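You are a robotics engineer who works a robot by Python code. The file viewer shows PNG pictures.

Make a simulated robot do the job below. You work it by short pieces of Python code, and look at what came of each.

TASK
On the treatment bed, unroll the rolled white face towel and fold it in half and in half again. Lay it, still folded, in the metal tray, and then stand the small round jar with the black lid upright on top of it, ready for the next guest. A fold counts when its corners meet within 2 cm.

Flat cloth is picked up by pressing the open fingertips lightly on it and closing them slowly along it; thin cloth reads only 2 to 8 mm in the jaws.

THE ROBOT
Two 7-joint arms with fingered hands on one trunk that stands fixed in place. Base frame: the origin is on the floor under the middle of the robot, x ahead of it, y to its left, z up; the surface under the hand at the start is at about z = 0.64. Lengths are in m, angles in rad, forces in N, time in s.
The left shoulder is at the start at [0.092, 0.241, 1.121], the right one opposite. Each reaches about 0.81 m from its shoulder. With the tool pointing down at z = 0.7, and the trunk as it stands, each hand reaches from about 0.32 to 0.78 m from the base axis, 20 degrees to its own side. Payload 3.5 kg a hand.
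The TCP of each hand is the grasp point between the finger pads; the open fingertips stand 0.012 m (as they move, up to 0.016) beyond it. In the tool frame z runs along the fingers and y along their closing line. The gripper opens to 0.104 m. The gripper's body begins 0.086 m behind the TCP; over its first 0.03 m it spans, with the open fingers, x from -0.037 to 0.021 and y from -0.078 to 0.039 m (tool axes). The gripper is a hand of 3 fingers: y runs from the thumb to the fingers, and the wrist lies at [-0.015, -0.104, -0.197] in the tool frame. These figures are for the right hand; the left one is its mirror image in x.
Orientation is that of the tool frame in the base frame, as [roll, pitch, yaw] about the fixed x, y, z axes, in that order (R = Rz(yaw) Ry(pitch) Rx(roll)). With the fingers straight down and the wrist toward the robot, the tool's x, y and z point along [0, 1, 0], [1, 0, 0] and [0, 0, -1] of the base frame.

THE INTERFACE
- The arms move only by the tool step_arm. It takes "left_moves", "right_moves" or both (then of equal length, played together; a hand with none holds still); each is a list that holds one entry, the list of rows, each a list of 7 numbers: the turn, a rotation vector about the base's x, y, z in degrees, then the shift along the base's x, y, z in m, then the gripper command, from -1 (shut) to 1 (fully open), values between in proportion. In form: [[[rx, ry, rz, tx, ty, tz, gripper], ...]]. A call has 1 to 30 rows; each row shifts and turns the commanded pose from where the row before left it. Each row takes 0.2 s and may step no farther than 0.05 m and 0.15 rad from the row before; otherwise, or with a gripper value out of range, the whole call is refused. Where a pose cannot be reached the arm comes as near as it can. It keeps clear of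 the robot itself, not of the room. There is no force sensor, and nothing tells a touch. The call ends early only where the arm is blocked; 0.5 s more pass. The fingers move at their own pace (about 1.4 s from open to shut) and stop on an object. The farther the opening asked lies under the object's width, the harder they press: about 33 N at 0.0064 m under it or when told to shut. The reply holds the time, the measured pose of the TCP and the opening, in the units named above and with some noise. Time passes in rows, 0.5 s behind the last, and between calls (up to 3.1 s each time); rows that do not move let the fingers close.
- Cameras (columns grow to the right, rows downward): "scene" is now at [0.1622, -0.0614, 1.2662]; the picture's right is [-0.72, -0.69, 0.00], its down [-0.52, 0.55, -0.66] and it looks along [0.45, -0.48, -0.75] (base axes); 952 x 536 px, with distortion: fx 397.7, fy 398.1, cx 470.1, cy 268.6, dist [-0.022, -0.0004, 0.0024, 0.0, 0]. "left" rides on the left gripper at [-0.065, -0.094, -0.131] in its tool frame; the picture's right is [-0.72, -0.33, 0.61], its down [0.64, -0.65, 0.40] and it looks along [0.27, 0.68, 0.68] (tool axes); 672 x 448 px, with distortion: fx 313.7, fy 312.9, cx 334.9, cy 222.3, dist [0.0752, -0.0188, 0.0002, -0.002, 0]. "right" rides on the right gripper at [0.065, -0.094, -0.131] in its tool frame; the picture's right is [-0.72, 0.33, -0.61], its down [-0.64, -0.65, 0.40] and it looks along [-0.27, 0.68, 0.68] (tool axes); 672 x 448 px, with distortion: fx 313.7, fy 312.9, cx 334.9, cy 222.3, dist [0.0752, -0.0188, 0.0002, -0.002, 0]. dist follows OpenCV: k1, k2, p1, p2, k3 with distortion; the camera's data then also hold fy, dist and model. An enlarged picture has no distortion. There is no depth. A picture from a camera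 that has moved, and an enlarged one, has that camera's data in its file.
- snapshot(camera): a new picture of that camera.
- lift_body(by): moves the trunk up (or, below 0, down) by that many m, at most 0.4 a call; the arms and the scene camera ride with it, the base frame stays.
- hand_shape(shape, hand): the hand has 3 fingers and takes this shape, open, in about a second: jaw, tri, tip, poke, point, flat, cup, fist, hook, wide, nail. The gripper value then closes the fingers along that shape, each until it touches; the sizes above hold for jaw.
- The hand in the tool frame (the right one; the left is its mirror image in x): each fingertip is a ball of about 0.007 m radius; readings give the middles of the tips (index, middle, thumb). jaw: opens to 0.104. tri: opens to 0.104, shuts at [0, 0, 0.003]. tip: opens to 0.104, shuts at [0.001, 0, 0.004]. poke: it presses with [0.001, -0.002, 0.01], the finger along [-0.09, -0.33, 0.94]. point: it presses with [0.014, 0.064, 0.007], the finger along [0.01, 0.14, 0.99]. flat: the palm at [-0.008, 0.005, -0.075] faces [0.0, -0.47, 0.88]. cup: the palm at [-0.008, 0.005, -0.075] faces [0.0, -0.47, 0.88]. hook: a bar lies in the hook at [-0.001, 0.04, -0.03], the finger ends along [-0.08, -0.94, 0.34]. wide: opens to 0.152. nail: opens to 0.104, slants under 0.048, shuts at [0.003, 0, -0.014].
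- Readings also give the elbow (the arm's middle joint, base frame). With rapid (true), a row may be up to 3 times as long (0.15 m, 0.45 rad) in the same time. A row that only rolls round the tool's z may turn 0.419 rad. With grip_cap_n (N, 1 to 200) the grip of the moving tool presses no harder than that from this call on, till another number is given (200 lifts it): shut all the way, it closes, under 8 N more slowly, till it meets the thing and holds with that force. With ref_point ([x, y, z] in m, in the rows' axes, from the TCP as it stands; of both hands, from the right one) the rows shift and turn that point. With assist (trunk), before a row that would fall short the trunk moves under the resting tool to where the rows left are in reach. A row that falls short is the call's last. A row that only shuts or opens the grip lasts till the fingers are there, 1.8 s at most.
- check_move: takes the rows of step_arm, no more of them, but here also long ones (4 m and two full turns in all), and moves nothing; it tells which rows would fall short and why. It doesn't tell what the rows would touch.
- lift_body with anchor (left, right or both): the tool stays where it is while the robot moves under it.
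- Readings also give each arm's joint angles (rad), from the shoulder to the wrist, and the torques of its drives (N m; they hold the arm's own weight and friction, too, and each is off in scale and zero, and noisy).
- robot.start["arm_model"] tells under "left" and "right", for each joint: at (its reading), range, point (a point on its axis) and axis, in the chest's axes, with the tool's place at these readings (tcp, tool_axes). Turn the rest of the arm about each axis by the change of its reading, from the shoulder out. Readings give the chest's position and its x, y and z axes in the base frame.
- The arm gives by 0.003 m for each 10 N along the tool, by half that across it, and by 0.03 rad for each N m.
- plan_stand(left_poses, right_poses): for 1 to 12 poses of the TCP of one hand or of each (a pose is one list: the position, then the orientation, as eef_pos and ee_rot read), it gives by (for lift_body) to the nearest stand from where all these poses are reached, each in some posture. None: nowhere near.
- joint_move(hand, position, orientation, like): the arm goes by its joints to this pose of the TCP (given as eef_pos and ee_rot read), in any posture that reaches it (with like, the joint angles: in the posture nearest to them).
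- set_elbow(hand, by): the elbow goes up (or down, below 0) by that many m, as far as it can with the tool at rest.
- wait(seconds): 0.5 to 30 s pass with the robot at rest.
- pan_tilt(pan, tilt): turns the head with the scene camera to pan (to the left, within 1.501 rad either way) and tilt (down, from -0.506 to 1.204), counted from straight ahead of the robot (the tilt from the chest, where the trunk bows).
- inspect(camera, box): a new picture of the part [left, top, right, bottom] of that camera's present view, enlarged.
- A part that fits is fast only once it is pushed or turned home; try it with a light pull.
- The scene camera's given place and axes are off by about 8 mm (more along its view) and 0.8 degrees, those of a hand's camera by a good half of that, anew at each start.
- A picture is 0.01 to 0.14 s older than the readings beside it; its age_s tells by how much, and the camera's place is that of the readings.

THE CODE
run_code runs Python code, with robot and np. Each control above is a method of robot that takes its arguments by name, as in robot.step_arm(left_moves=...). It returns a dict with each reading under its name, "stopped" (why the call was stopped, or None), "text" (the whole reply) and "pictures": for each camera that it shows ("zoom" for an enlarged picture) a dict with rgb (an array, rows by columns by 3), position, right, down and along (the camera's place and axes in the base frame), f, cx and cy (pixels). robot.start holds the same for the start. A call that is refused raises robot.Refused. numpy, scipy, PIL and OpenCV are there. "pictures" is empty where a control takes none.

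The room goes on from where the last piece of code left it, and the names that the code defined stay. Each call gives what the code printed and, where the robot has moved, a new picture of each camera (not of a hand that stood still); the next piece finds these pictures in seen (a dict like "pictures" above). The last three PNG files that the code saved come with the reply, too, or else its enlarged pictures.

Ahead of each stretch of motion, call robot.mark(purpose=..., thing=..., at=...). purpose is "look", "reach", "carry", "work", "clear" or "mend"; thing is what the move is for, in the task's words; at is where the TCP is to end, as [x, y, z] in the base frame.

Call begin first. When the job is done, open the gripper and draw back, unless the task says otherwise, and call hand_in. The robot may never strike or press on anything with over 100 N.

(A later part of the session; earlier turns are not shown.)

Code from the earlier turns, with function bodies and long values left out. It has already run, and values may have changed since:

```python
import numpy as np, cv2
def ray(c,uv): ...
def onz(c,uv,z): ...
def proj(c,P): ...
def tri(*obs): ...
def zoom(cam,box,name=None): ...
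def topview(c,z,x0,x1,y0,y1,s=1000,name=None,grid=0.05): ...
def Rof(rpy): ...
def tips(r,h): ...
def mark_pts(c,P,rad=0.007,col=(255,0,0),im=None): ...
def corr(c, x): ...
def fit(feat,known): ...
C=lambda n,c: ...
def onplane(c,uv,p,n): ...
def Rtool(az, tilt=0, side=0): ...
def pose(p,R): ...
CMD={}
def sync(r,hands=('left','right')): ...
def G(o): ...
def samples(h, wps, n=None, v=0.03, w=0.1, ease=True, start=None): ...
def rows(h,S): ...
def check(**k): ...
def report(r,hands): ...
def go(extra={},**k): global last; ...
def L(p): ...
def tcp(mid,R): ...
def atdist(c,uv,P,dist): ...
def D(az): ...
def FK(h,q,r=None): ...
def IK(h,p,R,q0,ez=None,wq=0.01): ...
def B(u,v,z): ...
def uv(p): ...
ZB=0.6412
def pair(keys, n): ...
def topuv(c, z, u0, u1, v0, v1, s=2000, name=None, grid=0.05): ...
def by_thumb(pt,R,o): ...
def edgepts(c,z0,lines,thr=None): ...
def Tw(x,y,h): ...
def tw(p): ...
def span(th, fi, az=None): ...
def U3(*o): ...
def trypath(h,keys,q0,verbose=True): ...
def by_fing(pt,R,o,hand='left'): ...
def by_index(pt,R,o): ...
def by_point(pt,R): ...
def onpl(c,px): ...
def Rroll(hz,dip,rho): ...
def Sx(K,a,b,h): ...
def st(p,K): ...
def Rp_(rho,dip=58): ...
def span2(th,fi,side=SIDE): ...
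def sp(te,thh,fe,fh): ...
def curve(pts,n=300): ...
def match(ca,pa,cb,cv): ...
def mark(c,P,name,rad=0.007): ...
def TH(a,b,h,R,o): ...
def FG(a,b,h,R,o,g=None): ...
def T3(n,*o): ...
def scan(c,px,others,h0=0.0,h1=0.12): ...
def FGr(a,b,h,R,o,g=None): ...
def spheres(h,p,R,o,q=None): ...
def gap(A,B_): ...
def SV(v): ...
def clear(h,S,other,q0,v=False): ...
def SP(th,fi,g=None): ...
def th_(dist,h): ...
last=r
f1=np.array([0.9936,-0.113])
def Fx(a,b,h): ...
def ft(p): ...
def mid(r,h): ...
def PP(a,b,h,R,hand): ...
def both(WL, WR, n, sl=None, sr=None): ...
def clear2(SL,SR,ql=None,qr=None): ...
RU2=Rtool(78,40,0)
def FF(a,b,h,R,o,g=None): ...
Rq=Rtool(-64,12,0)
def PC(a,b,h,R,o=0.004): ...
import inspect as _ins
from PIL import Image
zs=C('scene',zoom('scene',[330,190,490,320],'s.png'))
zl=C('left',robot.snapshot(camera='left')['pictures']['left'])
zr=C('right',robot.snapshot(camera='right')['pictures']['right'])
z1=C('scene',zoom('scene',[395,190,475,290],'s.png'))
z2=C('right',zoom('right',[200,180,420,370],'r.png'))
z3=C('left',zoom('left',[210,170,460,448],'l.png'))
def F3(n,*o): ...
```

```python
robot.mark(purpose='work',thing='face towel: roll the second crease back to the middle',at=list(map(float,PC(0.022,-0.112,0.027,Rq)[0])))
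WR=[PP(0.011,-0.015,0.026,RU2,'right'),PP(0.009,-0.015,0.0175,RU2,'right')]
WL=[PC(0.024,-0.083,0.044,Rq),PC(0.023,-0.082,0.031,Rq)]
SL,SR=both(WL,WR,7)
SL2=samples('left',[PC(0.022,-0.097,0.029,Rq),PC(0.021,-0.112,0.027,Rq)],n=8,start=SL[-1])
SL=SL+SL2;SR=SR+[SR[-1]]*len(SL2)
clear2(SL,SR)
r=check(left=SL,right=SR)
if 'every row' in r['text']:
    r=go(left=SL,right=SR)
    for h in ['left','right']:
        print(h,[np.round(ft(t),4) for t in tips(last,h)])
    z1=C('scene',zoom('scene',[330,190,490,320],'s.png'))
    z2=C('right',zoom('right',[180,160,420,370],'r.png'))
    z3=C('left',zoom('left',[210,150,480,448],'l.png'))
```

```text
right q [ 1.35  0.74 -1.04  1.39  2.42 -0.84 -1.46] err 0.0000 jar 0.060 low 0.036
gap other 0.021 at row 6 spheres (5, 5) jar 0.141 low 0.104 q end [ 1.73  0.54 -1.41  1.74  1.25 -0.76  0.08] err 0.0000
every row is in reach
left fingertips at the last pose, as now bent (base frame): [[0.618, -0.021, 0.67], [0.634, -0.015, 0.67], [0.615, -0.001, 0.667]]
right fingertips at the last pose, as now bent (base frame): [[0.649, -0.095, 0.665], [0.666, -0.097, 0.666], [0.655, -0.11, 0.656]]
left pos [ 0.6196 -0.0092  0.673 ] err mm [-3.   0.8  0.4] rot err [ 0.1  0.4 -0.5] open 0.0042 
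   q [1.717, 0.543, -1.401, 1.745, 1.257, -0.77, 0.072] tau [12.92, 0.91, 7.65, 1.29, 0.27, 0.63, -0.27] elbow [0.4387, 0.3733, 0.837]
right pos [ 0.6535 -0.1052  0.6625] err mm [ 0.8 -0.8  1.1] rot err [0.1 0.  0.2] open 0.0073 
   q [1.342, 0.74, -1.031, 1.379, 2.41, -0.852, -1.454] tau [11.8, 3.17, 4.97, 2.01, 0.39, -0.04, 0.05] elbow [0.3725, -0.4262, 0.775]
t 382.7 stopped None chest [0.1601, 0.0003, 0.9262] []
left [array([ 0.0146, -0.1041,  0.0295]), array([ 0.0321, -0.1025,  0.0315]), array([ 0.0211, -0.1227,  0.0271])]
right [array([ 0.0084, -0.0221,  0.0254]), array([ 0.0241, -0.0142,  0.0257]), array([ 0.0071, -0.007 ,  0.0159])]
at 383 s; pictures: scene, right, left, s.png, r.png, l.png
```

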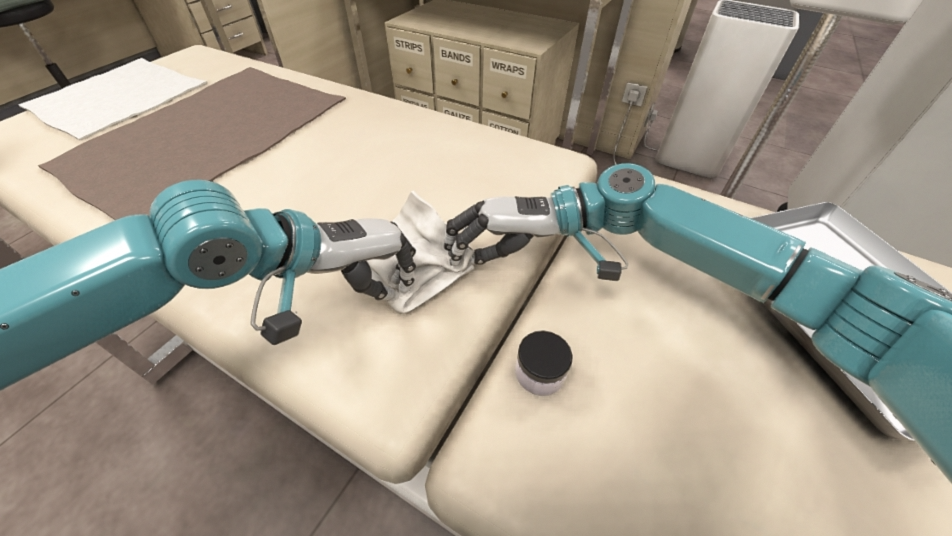

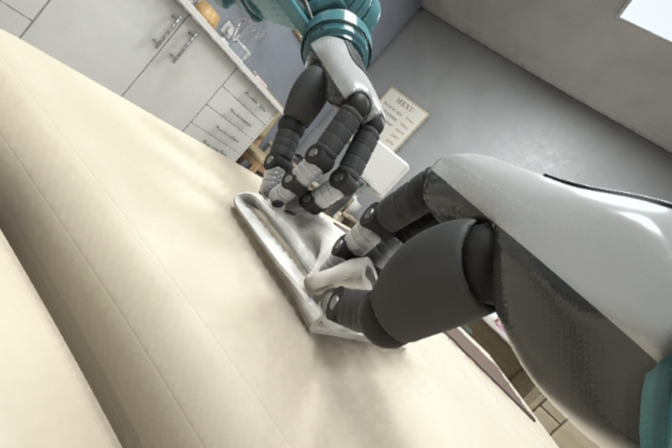

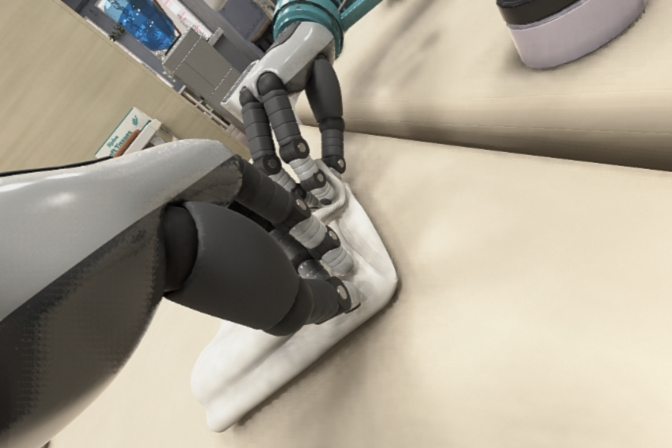

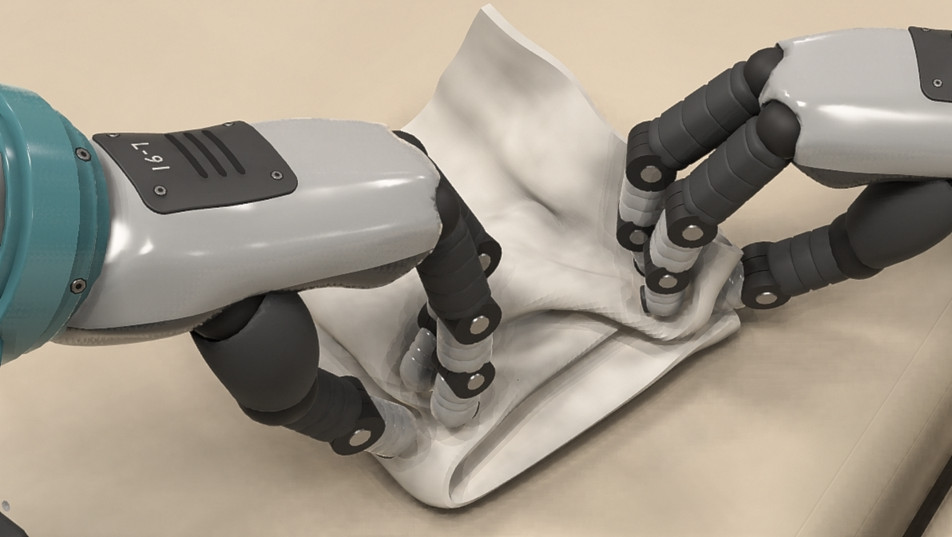

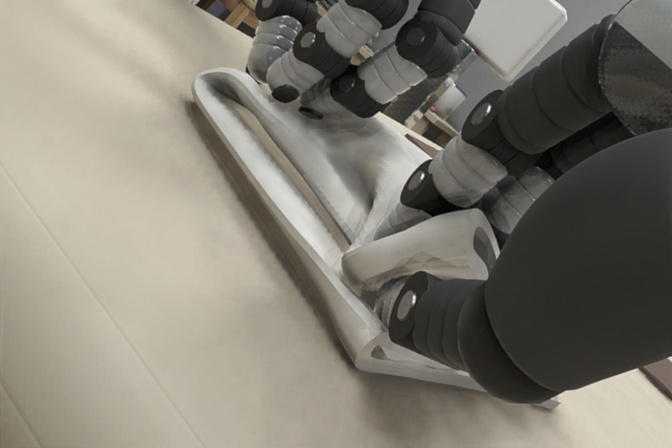

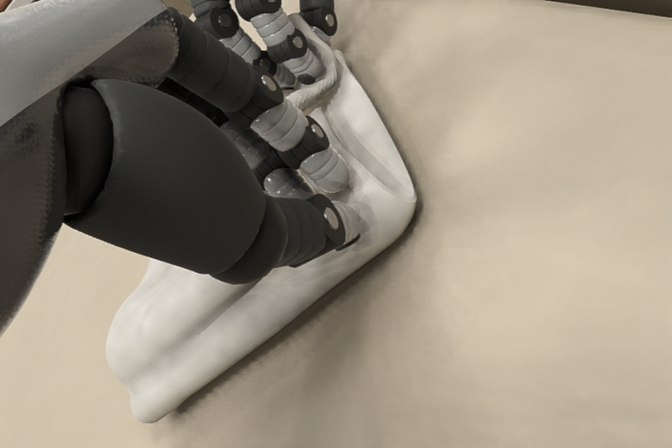

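```python
F3('closed',(z1,(450,502)),(z2,(203,83)),(z3,(412,203)))
F3('Ulow',(z1,(738,322)),(z2,(360,366)))
for px in [(490,10),(560,65),(610,135),(437,95)]:
    print(px,[np.round(ft(onz(z1,px,ZB+h))[:2],4) for h in (0.01,0.02,0.03)])
for px in [(145,415),(110,340),(130,385),(250,365),(350,290)]:
    print(px,[np.round(ft(onz(z3,px,ZB+h))[:2],4) for h in (0.01,0.02,0.03)])
z2b=C('right',zoom('right',[220,170,350,300],'r.png'))
z1b=C('scene',zoom('scene',[360,240,480,320],'s.png'))
```

```text
closed [ 0.0008 -0.1187  0.0062] [0.0014, 0.0021, 0.0022]
Ulow [-0.0015  0.0012  0.0018] [0.0007, 0.0007]
(490, 10) [array([0.1865, 0.0342]), array([0.1753, 0.0274]), array([0.1641, 0.0206])]
(560, 65) [array([0.1402, 0.0344]), array([0.1302, 0.0275]), array([0.1201, 0.0207])]
(610, 135) [array([0.0956, 0.0235]), array([0.0865, 0.0169]), array([0.0775, 0.0103])]
(437, 95) [array([ 0.1575, -0.0121]), array([ 0.147 , -0.0178]), array([ 0.1364, -0.0235])]
(145, 415) [array([ 0.1499, -0.1244]), array([ 0.1349, -0.1332]), array([ 0.1198, -0.1422])]
(110, 340) [array([ 0.1884, -0.0673]), array([ 0.1703, -0.0808]), array([ 0.1522, -0.0941])]
(130, 385) [array([ 0.164 , -0.1042]), array([ 0.1478, -0.1147]), array([ 0.1317, -0.1252])]
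(250, 365) [array([ 0.0847, -0.1372]), array([ 0.0748, -0.1452]), array([ 0.0648, -0.1531])]
(350, 290) [array([ 0.0334, -0.138 ]), array([ 0.0275, -0.1459]), array([ 0.0216, -0.1537])]
at 383 s; pictures: r.png, s.png
```

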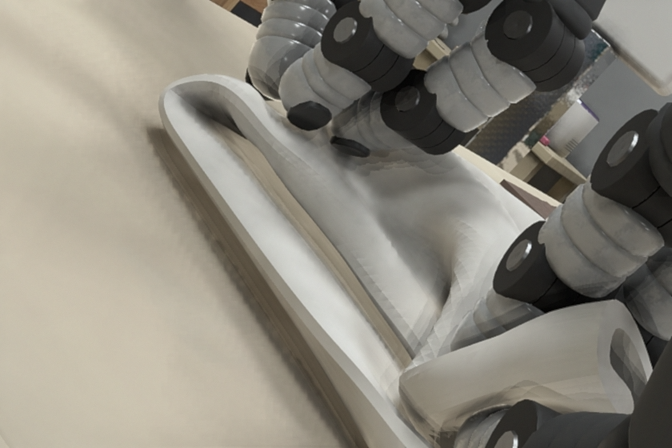

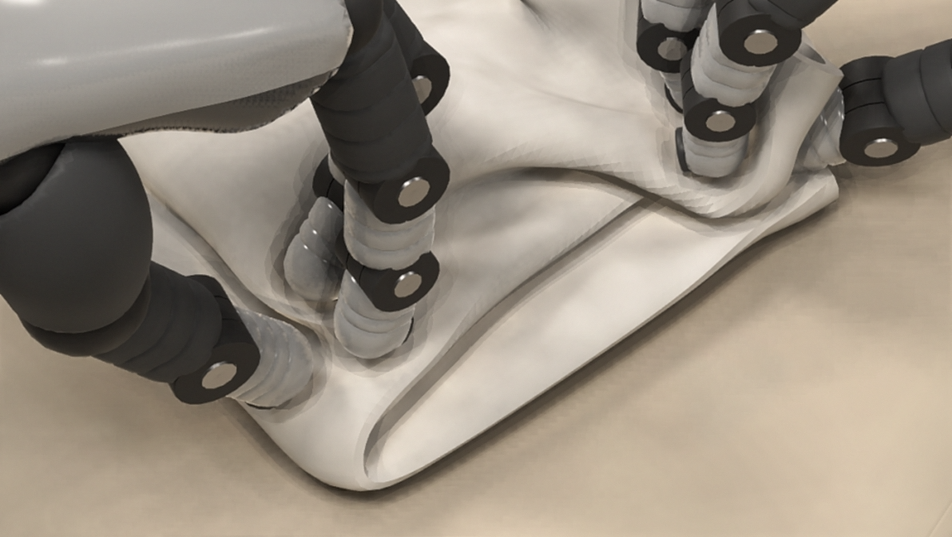

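```python
Rq2=Rtool(-64,-4,0)
W=[PC(0.021,-0.114,0.0235,Rtool(-64,2,0)),PC(0.020,-0.124,0.0215,Rq2),PC(0.019,-0.139,0.021,Rq2)]
robot.mark(purpose='work',thing='face towel: roll the second crease back to the middle',at=list(map(float,W[-1][0])))
SL=samples('left',W,n=10)
SR=[CMD['right']]*len(SL)
clear2(SL,SR)
r=check(left=SL)
if 'every row' in r['text']:
    r=go(left=SL)
    for h in ['left','right']:
        print(h,[np.round(ft(t),4) for t in tips(last,h)])
    z1=C('scene',zoom('scene',[330,190,490,320],'s.png'))
    z2=C('right',zoom('right',[180,160,420,370],'r.png'))
    z3=C('left',zoom('left',[210,150,480,448],'l.png'))
```

```text
right q [ 1.34  0.74 -1.03  1.38  2.41 -0.85 -1.45] err 0.0000 jar 0.060 low 0.036
gap other 0.042 at row 5 spheres (5, 4) jar 0.140 low 0.097 q end [ 1.83  0.46 -1.46  1.67  1.34 -1.04  0.1 ] err 0.0000
every row is in reach
left fingertips at the last pose, as now bent (base frame): [[0.605, 0.002, 0.661], [0.62, 0.009, 0.662], [0.602, 0.022, 0.663]]
left pos [0.6056 0.0131 0.6663] err mm [-3.5  0.7 -0.4] rot err [ 0.   0.1 -0.6] open 0.0031 
   q [1.843, 0.469, -1.475, 1.688, 1.354, -1.025, 0.096] tau [13.06, 0.08, 7.58, 0.45, 0.25, 0.48, -0.33] elbow [0.4546, 0.3513, 0.8654]
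t 385.1 stopped None chest [0.1603, -0.0002, 0.926] []
left [array([ 0.0121, -0.1305,  0.0207]), array([ 0.0293, -0.1318,  0.021 ]), array([ 0.0186, -0.1499,  0.0231])]
right [array([ 0.0083, -0.0221,  0.0252]), array([ 0.024 , -0.0142,  0.0255]), array([ 0.007 , -0.007 ,  0.0157])]
at 385 s; pictures: scene, left, s.png, r.png, l.png
```

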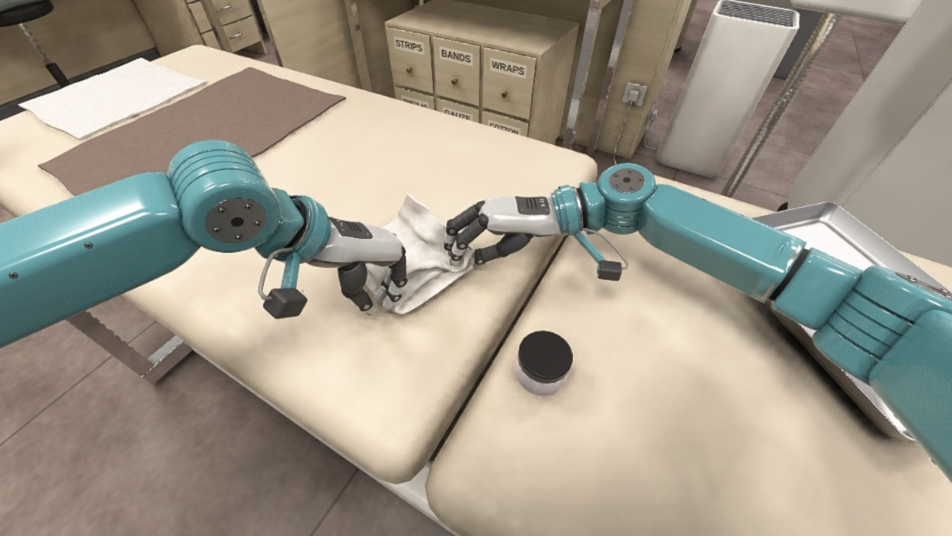

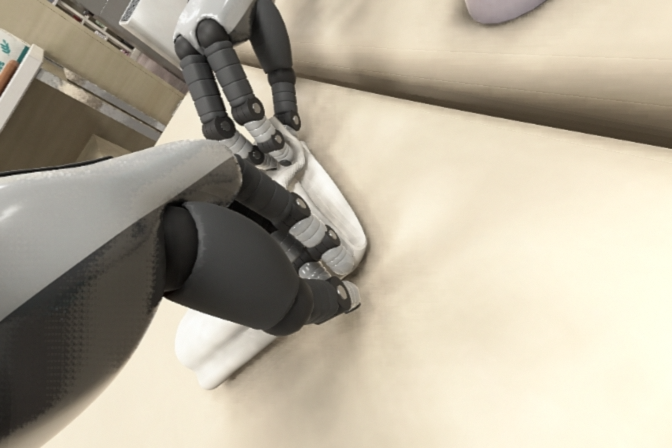

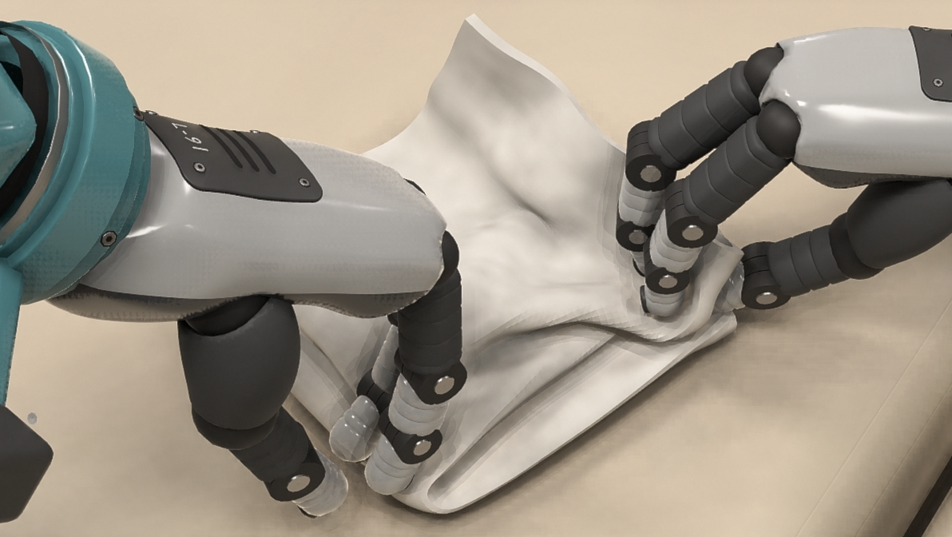

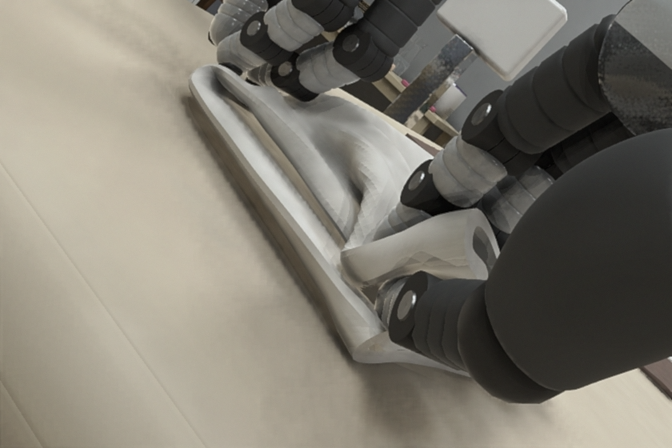

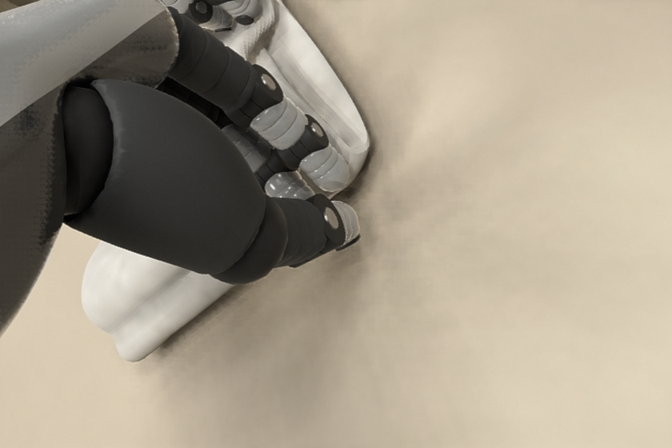

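```python
F3('closed',(z1,(440,508)),(z2,(200,78)),(z3,(366,152)))
F3('Ulow',(z1,(736,322)),(z2,(357,360)))
z3b=C('left',zoom('left',[230,100,350,220],'l.png'))
z2b=C('right',zoom('right',[260,220,380,340],'r.png'))
z1b=C('scene',zoom('scene',[400,230,485,300],'s.png'))
```

```text
closed [ 0.0018 -0.1229  0.0058] [0.0024, 0.002, 0.0026]
Ulow [-0.0018 -0.0002  0.0022] [0.0011, 0.0011]
at 385 s; pictures: l.png, r.png, s.png
```

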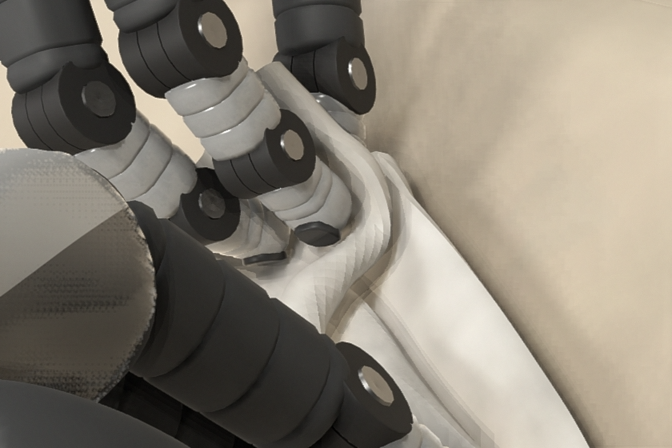

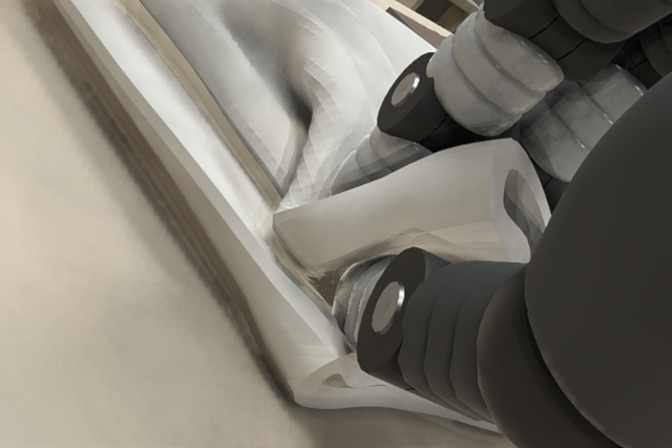

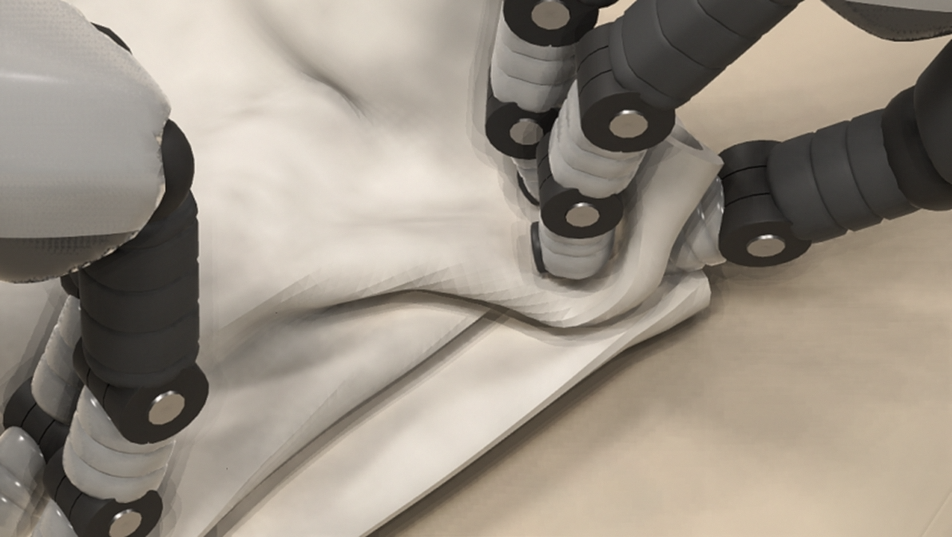

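```python
z1c=C('scene',zoom('scene',[370,180,470,270],'s0.png'))
P=[Fx(a,b,0.005) for a in (0,0.05,0.1,0.146) for b in (0,-0.05,-0.1,-0.14)]
mark(z1c,P,'s.png',0.002)
mark(z1,P,'s1.png',0.002)
```

```text
at 385 s; pictures: s0.png, s.png, s1.png
```

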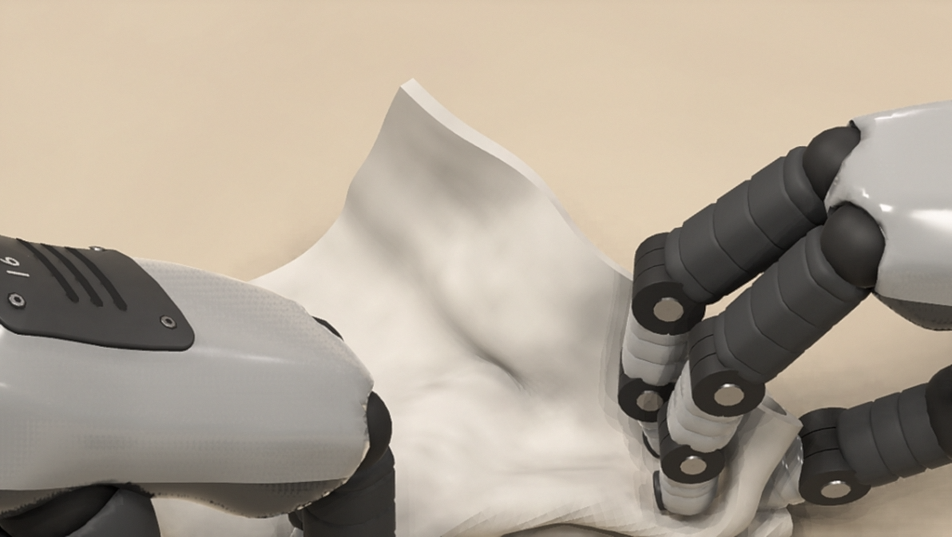

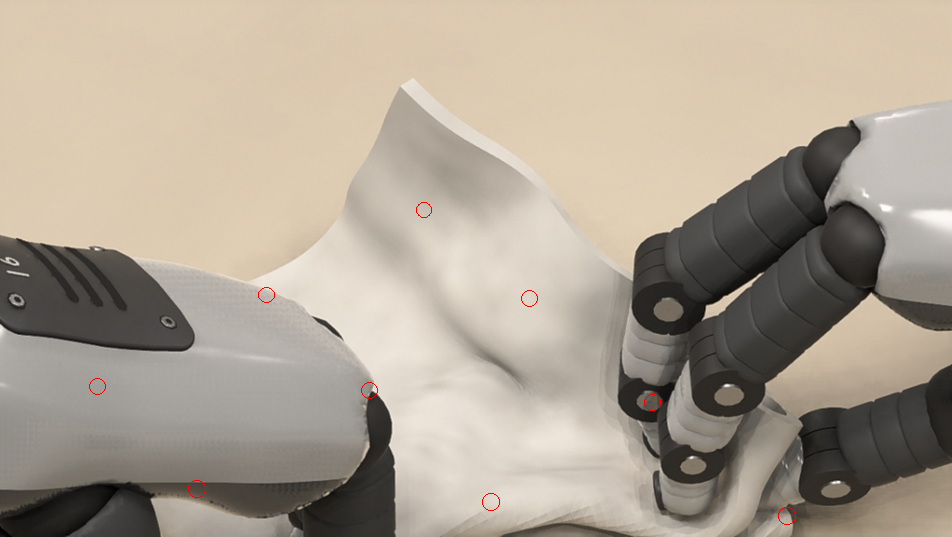

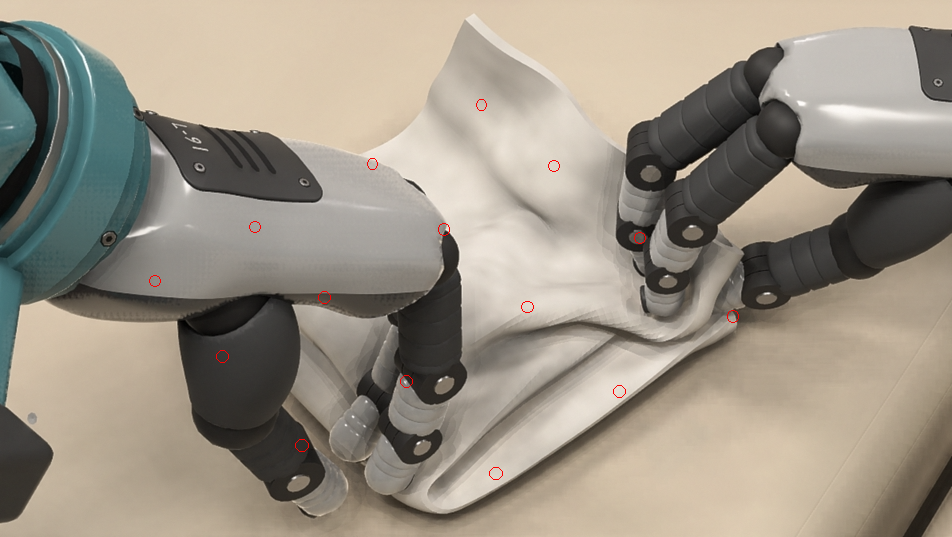

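```python
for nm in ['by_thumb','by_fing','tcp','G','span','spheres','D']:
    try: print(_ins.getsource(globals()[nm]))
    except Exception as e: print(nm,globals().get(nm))
T=tips(last,'right');print('cmd thumb model',np.round(ft(T[2]),4))
print(np.round(by_thumb(T[2],RU2,0.0073,'right')-CMD['right'][0],4))
```

```text
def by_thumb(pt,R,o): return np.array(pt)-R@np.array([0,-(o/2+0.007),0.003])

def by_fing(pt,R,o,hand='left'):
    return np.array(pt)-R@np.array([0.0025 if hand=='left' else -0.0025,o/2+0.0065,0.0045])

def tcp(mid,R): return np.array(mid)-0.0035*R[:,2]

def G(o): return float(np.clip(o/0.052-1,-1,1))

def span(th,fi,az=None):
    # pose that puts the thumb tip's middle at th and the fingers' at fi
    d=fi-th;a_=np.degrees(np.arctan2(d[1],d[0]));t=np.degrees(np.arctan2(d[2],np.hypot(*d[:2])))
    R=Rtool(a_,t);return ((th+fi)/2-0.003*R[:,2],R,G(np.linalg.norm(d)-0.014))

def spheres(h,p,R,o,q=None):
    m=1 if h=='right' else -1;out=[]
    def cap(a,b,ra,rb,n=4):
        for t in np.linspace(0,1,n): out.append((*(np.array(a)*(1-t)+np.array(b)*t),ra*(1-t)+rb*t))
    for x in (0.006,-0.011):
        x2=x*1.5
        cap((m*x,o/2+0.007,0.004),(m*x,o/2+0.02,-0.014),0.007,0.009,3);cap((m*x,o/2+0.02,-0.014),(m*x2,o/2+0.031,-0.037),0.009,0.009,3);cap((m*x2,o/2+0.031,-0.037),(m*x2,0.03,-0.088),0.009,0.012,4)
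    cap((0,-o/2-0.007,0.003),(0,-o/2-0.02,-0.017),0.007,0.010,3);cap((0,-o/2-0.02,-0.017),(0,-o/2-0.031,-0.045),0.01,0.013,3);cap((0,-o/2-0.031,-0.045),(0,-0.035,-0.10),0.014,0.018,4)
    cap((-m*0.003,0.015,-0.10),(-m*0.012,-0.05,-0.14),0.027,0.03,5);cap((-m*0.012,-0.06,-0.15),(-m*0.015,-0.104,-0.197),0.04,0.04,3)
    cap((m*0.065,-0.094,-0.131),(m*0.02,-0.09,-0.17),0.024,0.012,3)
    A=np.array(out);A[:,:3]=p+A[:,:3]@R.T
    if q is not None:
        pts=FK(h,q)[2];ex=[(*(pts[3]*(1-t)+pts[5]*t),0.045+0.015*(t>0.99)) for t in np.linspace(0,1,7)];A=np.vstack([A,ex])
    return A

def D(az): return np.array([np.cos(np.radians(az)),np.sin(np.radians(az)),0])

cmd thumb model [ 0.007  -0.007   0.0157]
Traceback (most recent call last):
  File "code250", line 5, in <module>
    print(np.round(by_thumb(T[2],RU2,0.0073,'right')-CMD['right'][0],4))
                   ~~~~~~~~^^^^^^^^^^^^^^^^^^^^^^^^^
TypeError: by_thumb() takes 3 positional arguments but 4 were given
at 385 s; pictures: none, as the robot has not moved
```

```python
print('offset model-cmd',np.round(by_thumb(T[2],RU2,0.0073)-CMD['right'][0],4), 'model-actual',np.round(by_thumb(T[2],RU2,0.0073)-np.array(last['right_eef_pos']),4), last['right_fingertips'])
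def THr(a,b,h,R,o): return (by_thumb(Fx(a,b,h),R,o)+np.array([-0.0008,0.0008,-0.0005]),R,G(o))
for oR in (0.035,0.045):
  pr=THr(0.007,-0.007,0.0125,RU2,oR);q,e,el=IK('right',pr[0],pr[1],np.array(last['right_joint angles']));AR=spheres('right',pr[0],pr[1],oR,q)
  print('right',oR,'low',(AR[29:,2]-AR[29:,3]).min()-ZB,[np.round(ft(AR[i,:3]),3) for i in (0,10,20)])
  for az in (-64,-45):
    for tl in (5,15):
      for f2 in (-0.08,-0.09):
        R=Rtool(az,tl,0);w=FF(0.032,f2,0.02,R,0.03)
        print(az,tl,f2,end=' ');clear('left',[w],AR,last['left_joint angles'])
```

```text
offset model-cmd [0.0036 0.0004 0.0047] model-actual [0.0029 0.0012 0.0038] [[0.0059, 0.0088, 0.002], [-0.0114, 0.0117, 0.0041], [-0.0026, -0.0069, 0.0012]]
right 0.035 low 0.045976216504728606 [array([ 0.026, -0.042,  0.043]), array([ 0.039, -0.031,  0.043]), array([ 0.007, -0.008,  0.012])]
-64 5 -0.08 gap other -0.010 at row 0 spheres (9, 18) jar 0.140 low 0.098 q end [ 1.81  0.13 -1.42  1.18  1.39 -0.86 -0.1 ] err 0.0000
-64 5 -0.09 gap other -0.008 at row 0 spheres (9, 18) jar 0.140 low 0.098 q end [ 1.81  0.12 -1.42  1.17  1.4  -0.86 -0.12] err 0.0000
-64 15 -0.08 gap other -0.009 at row 0 spheres (8, 17) jar 0.134 low 0.090 q end [ 1.73  0.23 -1.41  1.31  1.33 -0.68 -0.1 ] err 0.0000
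-64 15 -0.09 gap other -0.008 at row 0 spheres (9, 18) jar 0.134 low 0.090 q end [ 1.73  0.22 -1.4   1.3   1.34 -0.68 -0.11] err 0.0000
-45 5 -0.08 gap other -0.013 at row 0 spheres (30, 18) jar 0.107 low 0.098 q end [ 1.81  0.13 -1.46  1.35  0.99 -0.94  0.53] err 0.0000
-45 5 -0.09 gap other -0.012 at row 0 spheres (30, 18) jar 0.107 low 0.098 q end [ 1.81  0.12 -1.46  1.34  0.99 -0.93  0.52] err 0.0000
-45 15 -0.08 gap other -0.014 at row 0 spheres (9, 18) jar 0.091 low 0.090 q end [ 1.65  0.21 -1.36  1.5   0.72 -0.86  0.6 ] err 0.0000
-45 15 -0.09 gap other -0.014 at row 0 spheres (9, 18) jar 0.092 low 0.090 q end [ 1.65  0.2  -1.36  1.49  0.73 -0.86  0.6 ] err 0.0000
Traceback (most recent call last):
  File "code251", line 5, in <module>
    print('right',oR,'low',(AR[29:,2]-AR[29:,3]).min()-ZB,[np.round(ft(AR[i,:3]),3) for i in (0,10,20)])
                                                                    ~~^^^^^^^^^^
  File "code232", line 5, in ft
    def ft(p): s=st(p,K2);q=s[:2]-UL;return np.round([q@f1,q@f2,s[2]],4)
                                                           ~^~~
ValueError: matmul: Input operand 1 does not have enough dimensions (has 0, gufunc core with signature (n?,k),(k,m?)->(n?,m?) requires 1)
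at 385 s; pictures: none, as the robot has not moved
```

```python
for sgn in (1,-1):
    f2=sgn*np.array([f1[1],-f1[0]]);print(sgn,ft(T[2]),np.round(Fx(0,1,0)-Fx(0,0,0),3))
    if (Fx(0,1,0)-Fx(0,0,0))[1]<0: good=f2.copy()
f2=good;print(ft(T[2]),ft(T[0]))
for oR in (0.035,0.045):
  pr=THr(0.007,-0.007,0.0125,RU2,oR);q,e,el=IK('right',pr[0],pr[1],np.array(last['right_joint angles']));AR=spheres('right',pr[0],pr[1],oR,q)
  print('right',oR,'low',(AR[29:,2]-AR[29:,3]).min()-ZB,[np.round(ft(AR[i,:3]),3) for i in (0,10,20)])
  for az in (-64,-45):
    for tl in (5,15):
      for b_ in (-0.08,-0.09):
        R=Rtool(az,tl,0);w=FF(0.032,b_,0.02,R,0.03)
        print(az,tl,b_,end=' ');clear('left',[w],AR,last['left_joint angles'])
```

```text
1 [0.007  0.007  0.0157] [-0.448  0.894  0.   ]
-1 [ 0.007  -0.007   0.0157] [ 0.448 -0.894  0.   ]
[ 0.007  -0.007   0.0157] [ 0.0083 -0.0221  0.0252]
right 0.035 low 0.045976216504728606 [array([ 0.026, -0.042,  0.043]), array([ 0.039, -0.031,  0.043]), array([ 0.007, -0.008,  0.012])]
-64 5 -0.08 gap other -0.000 at row 0 spheres (5, 2) jar 0.146 low 0.098 q end [ 1.78  0.44 -1.44  1.6   1.32 -0.87  0.04] err 0.0000
-64 5 -0.09 gap other 0.010 at row 0 spheres (5, 2) jar 0.147 low 0.098 q end [ 1.78  0.47 -1.44  1.64  1.32 -0.87  0.04] err 0.0000
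-64 15 -0.08 gap other 0.008 at row 0 spheres (5, 2) jar 0.146 low 0.090 q end [ 1.69  0.53 -1.41  1.68  1.26 -0.68  0.02] err 0.0000
-64 15 -0.09 gap other 0.017 at row 0 spheres (5, 2) jar 0.148 low 0.090 q end [ 1.68  0.56 -1.41  1.72  1.26 -0.68  0.02] err 0.0000
-45 5 -0.08 gap other -0.003 at row 0 spheres (5, 2) jar 0.142 low 0.098 q end [ 1.73  0.42 -1.41  1.75  0.91 -1.03  0.61] err 0.0000
-45 5 -0.09 gap other 0.007 at row 0 spheres (5, 2) jar 0.149 low 0.098 q end [ 1.73  0.45 -1.41  1.79  0.91 -1.03  0.62] err 0.0000
-45 15 -0.08 gap other 0.004 at row 0 spheres (5, 2) jar 0.138 low 0.090 q end [ 1.55  0.48 -1.3   1.86  0.68 -0.93  0.63] err 0.0000
-45 15 -0.09 gap other 0.014 at row 0 spheres (5, 2) jar 0.146 low 0.090 q end [ 1.55  0.52 -1.29  1.89  0.69 -0.94  0.63] err 0.0000
right 0.045 low 0.049190154553161336 [array([ 0.031, -0.048,  0.049]), array([ 0.044, -0.037,  0.049]), array([ 0.007, -0.008,  0.012])]
-64 5 -0.08 gap other -0.003 at row 0 spheres (5, 1) jar 0.146 low 0.098 q end [ 1.78  0.44 -1.44  1.6   1.32 -0.87  0.04] err 0.0000
-64 5 -0.09 gap other 0.006 at row 0 spheres (5, 2) jar 0.147 low 0.098 q end [ 1.78  0.47 -1.44  1.64  1.32 -0.87  0.04] err 0.0000
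-64 15 -0.08 gap other 0.003 at row 0 spheres (5, 2) jar 0.146 low 0.090 q end [ 1.69  0.53 -1.41  1.68  1.26 -0.68  0.02] err 0.0000
-64 15 -0.09 gap other 0.012 at row 0 spheres (5, 2) jar 0.148 low 0.090 q end [ 1.68  0.56 -1.41  1.72  1.26 -0.68  0.02] err 0.0000
-45 5 -0.08 gap other -0.008 at row 0 spheres (5, 1) jar 0.142 low 0.098 q end [ 1.73  0.42 -1.41  1.75  0.91 -1.03  0.61] err 0.0000
-45 5 -0.09 gap other 0.002 at row 0 spheres (5, 1) jar 0.149 low 0.098 q end [ 1.73  0.45 -1.41  1.79  0.91 -1.03  0.62] err 0.0000
-45 15 -0.08 gap other -0.001 at row 0 spheres (5, 2) jar 0.138 low 0.090 q end [ 1.55  0.48 -1.3   1.86  0.68 -0.93  0.63] err 0.0000
-45 15 -0.09 gap other 0.009 at row 0 spheres (5, 2) jar 0.146 low 0.090 q end [ 1.55  0.52 -1.29  1.89  0.69 -0.94  0.63] err 0.0000
at 385 s; pictures: none, as the robot has not moved
```

```python
Rd=Rtool(-64,8,0)
WL=[FF(0.024,-0.127,0.034,Rtool(-64,0,0),0.015),FF(0.031,-0.095,0.036,Rtool(-64,6,0),0.04),FF(0.032,-0.089,0.030,Rd,0.045),FF(0.032,-0.089,0.019,Rd,0.045)]
p0=CMD['right'][0]
WR=[(p0,RU2,G(0.004)),THr(0.007,-0.007,0.0138,RU2,0.018),THr(0.007,-0.007,0.0128,RU2,0.034),THr(0.007,-0.007,0.0125,RU2,0.036)]
SL,SR=both(WL,WR,12)
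SL2=samples('left',[FF(0.031,-0.110,0.019,Rd,0.045)],n=6,start=SL[-1])
SL=SL+SL2;SR=SR+[SR[-1]]*len(SL2)
robot.mark(purpose='work',thing='face towel: roll the second crease back to the middle',at=list(map(float,SL[-1][0])))
clear2(SL,SR)
r=check(left=SL,right=SR)
if 'every row' in r['text']:
    r=go(left=SL,right=SR)
    for h in ['left','right']:
        print(h,[np.round(ft(t),4) for t in tips(last,h)])
    z1=C('scene',zoom('scene',[330,190,490,320],'s.png'))
    z2=C('right',zoom('right',[180,160,420,370],'r.png'))
    z3=C('left',zoom('left',[170,110,500,448],'l.png'))
```

```text
right q [ 1.37  0.72 -1.05  1.39  2.39 -0.83 -1.41] err 0.0000 jar 0.059 low 0.036
gap other 0.010 at row 11 spheres (5, 2) jar 0.144 low 0.095 q end [ 1.74  0.59 -1.43  1.76  1.3  -0.81  0.04] err 0.0000
every row is in reach
left fingertips at the last pose, as now bent (base frame): [[0.613, 0.006, 0.658], [0.628, 0.015, 0.658], [0.61, 0.026, 0.656]]
right fingertips at the last pose, as now bent (base frame): [[0.654, -0.083, 0.675], [0.671, -0.085, 0.676], [0.66, -0.099, 0.666]]
left pos [0.6148 0.0176 0.6607] err mm [-2.8  0.3 -1.1] rot err [ 0.2 -0.  -0.6] open 0.0445 
   q [1.74, 0.59, -1.435, 1.763, 1.3, -0.805, 0.037] tau [11.69, 1.11, 6.79, 0.7, 0.19, 0.22, -0.33] elbow [0.4352, 0.3855, 0.8449]
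right pos [ 0.6578 -0.0934  0.6728] err mm [ 0.1 -0.8  1.2] rot err [-0.   0.1  0.1] open 0.0354 
   q [1.374, 0.719, -1.042, 1.384, 2.386, -0.834, -1.408] tau [11.85, 3.09, 4.94, 1.75, 0.28, 0.12, -0.01] elbow [0.3802, -0.4218, 0.7776]
t 389.3 stopped None chest [0.1601, -0.0002, 0.9262] []
left [array([ 0.0211, -0.1087,  0.0199]), array([ 0.0378, -0.1088,  0.0195]), array([ 0.0291, -0.1689,  0.0128])]
right [array([ 0.026 , -0.0415,  0.0444]), array([ 0.0394, -0.0311,  0.0446]), array([ 0.0068, -0.007 ,  0.0129])]
at 389 s; pictures: scene, right, left, s.png, r.png, l.png
```

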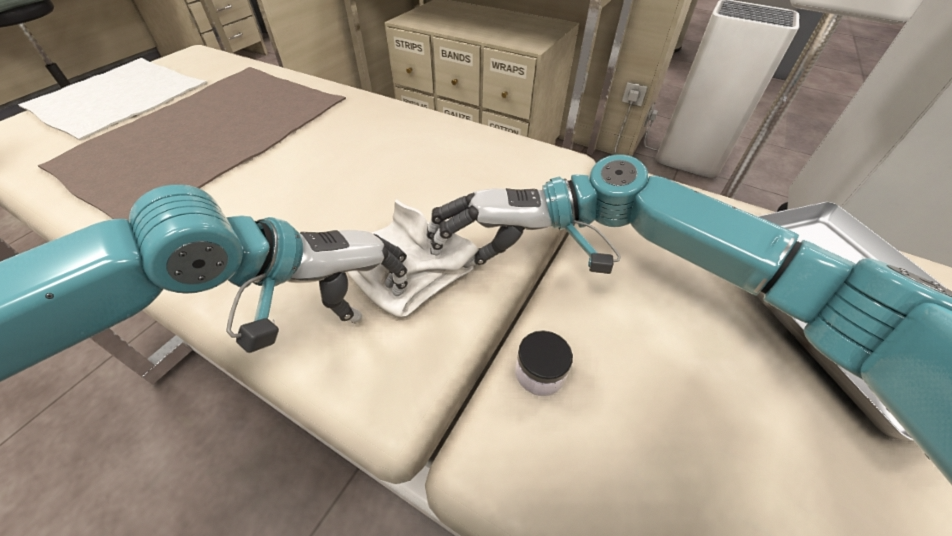

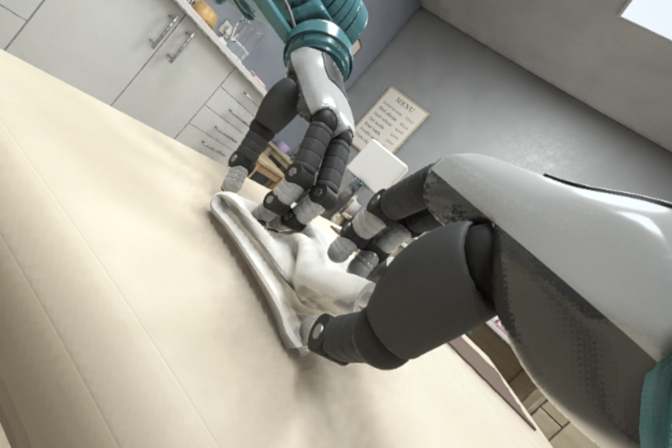

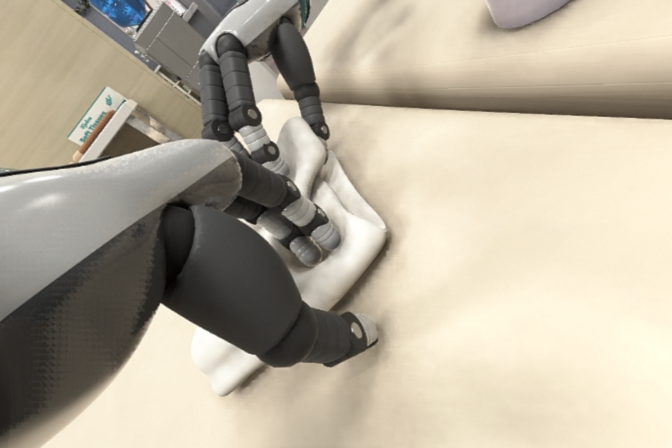

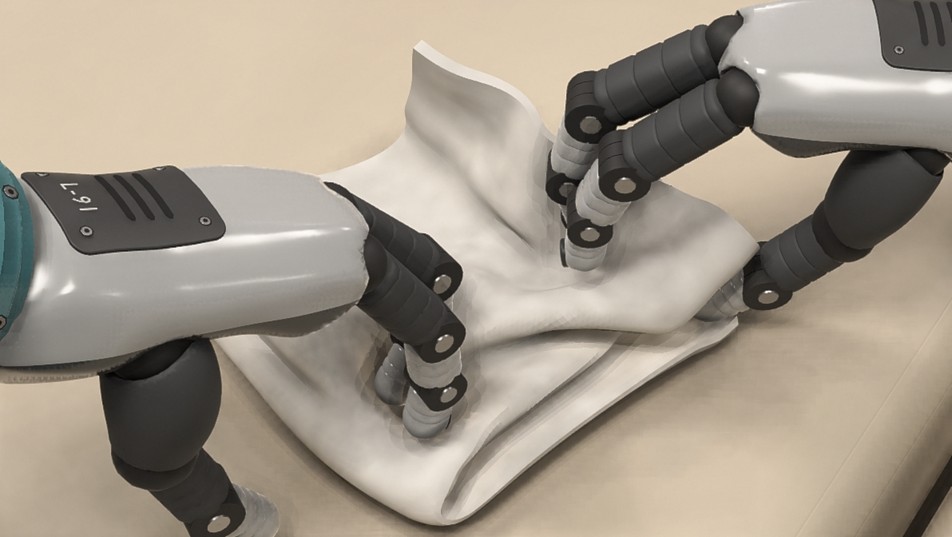

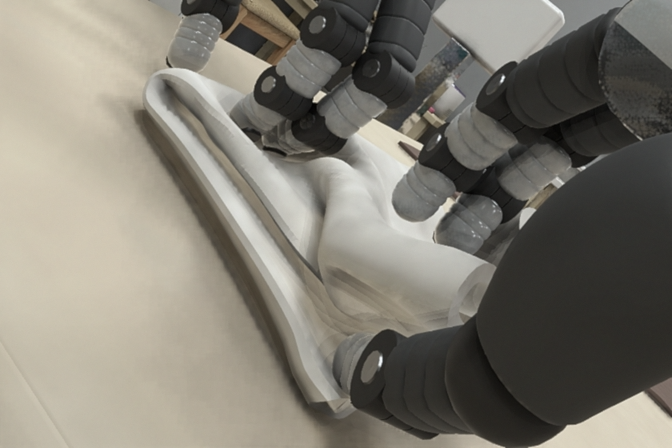

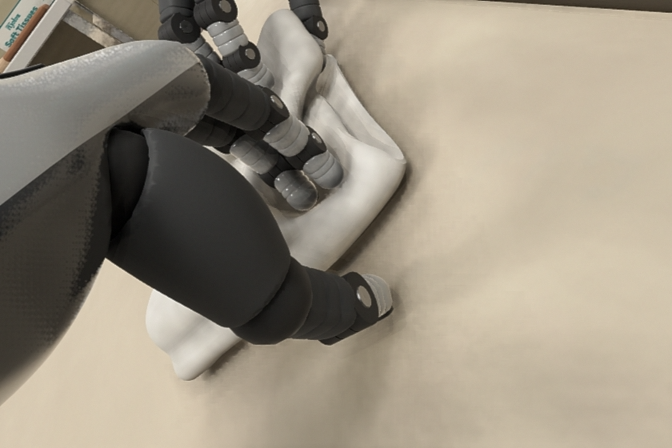

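```python
F3('closed',(z1,(448,520)),(z2,(152,88)),(z3,(404,162)))
F3('Uflap',(z1,(757,245)),(z2,(490,268)))
for px in [(420,43),(500,85),(405,130)]:
    print(px,[np.round(ft(onz(z1,px,ZB+h))[:2],4) for h in (0.02,0.03,0.04,0.05,0.06)])
z2b=C('right',zoom('right',[320,200,420,300],'r.png'))
z3b=C('left',zoom('left',[240,100,400,260],'l.png'))
z1b=C('scene',zoom('scene',[370,190,480,290],'s.png'))
```

```text
closed [-0.0054 -0.1229  0.0081] [0.0012, 0.0014, 0.0011]
Uflap [-0.0092  0.0033  0.0508] [0.0041, 0.0041]
(420, 43) [array([ 0.1762, -0.0052]), array([ 0.1649, -0.0112]), array([ 0.1537, -0.0173]), array([ 0.1426, -0.0233]), array([ 0.1313, -0.0294])]
(500, 85) [array([0.1355, 0.0031]), array([ 0.1253, -0.0031]), array([ 0.1151, -0.0093]), array([ 0.1049, -0.0155]), array([ 0.0947, -0.0217])]
(405, 130) [array([ 0.1382, -0.0379]), array([ 0.1279, -0.0432]), array([ 0.1176, -0.0484]), array([ 0.1073, -0.0536]), array([ 0.0971, -0.0588])]
at 389 s; pictures: r.png, l.png, s.png
```

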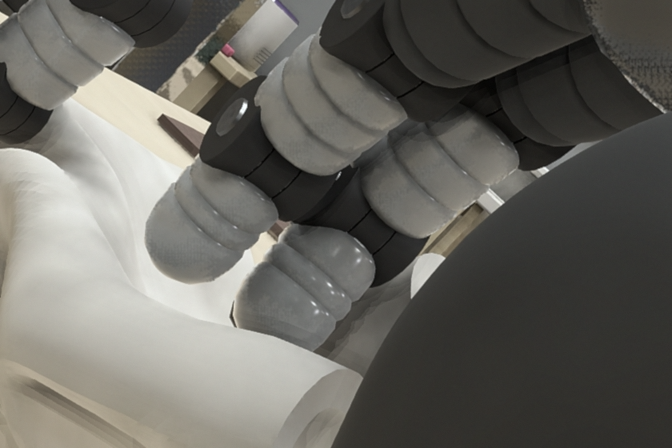

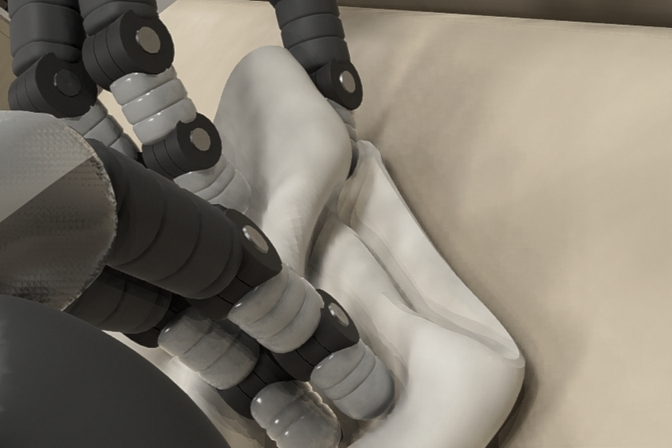

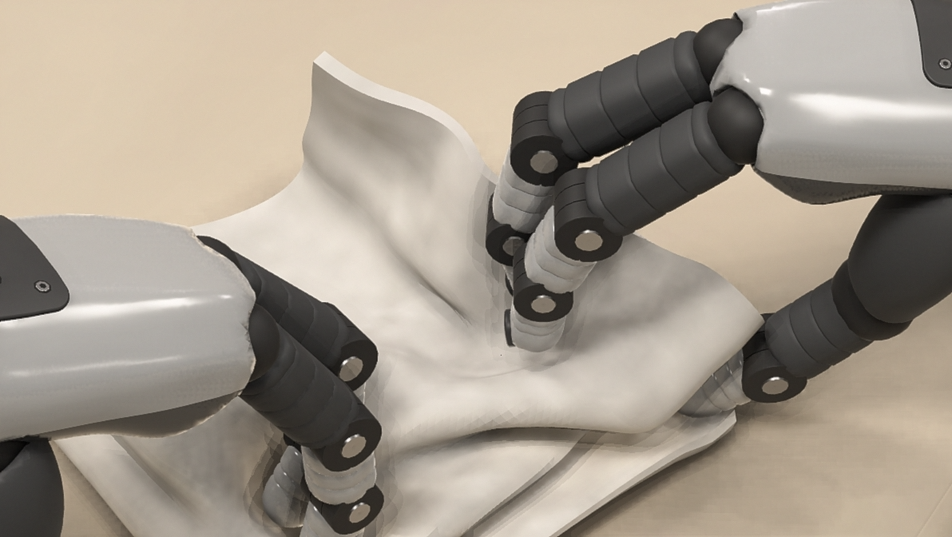

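```python
F3('tip?',(z1b,(322,55)),(z2b,(430,256)))
print('crease scene');
for px in [(222,345),(262,400),(300,440),(350,482),(400,512),(445,525)]: print(px,ft(onz(z1,px,ZB+0.008))[:2])
print('crease left')
for px in [(185,379),(240,343),(330,268),(370,215),(405,168)]: print(px,ft(onz(z3,px,ZB+0.008))[:2])
print('lower edge');
for px in [(480,515),(560,450),(640,390),(735,333)]: print(px,ft(onz(z1,px,ZB+0.004))[:2])
print('flap edge');
for px in [(460,490),(500,435),(560,390),(610,348)]: print(px,ft(onz(z1,px,ZB+0.010))[:2])
F3('Uflap',(z1b,(757,318)),(z2b,(335,400)),(z3b,(268,50)))
F3('bend',(z1b,(640,428)),(z3b,(350,165)))
sc=C('scene',zoom('scene',[330,190,490,330],'s.png'))
```

```text
tip? [ 0.1107 -0.0445  0.0692] [0.0091, 0.0091]
crease scene
(222, 345) [ 0.1018 -0.1382]
(262, 400) [ 0.0722 -0.1405]
(300, 440) [ 0.05   -0.1399]
(350, 482) [ 0.0256 -0.1371]
(400, 512) [ 0.0057 -0.1318]
(445, 525) [-0.0074 -0.1241]
crease left
(185, 379) [ 0.1463 -0.1374]
(240, 343) [ 0.1051 -0.1425]
(330, 268) [ 0.0463 -0.143 ]
(370, 215) [ 0.0193 -0.1348]
(405, 168) [-0.0044 -0.1274]
lower edge
(480, 515) [-0.0089 -0.1126]
(560, 450) [-0.0054 -0.0787]
(640, 390) [-0.0033 -0.0438]
(735, 333) [-0.0054 -0.0036]
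flap edge
(460, 490) [-0.0011 -0.1137]
(500, 435) [ 0.008  -0.0918]
(560, 390) [ 0.01   -0.0662]
(610, 348) [ 0.0133 -0.0427]
Uflap [-0.0045  0.0033  0.0474] [0.0044, 0.0034, 0.0022]
bend [ 0.002  -0.0284  0.0182] [0.0001, 0.0001]
at 389 s; pictures: s.png
```

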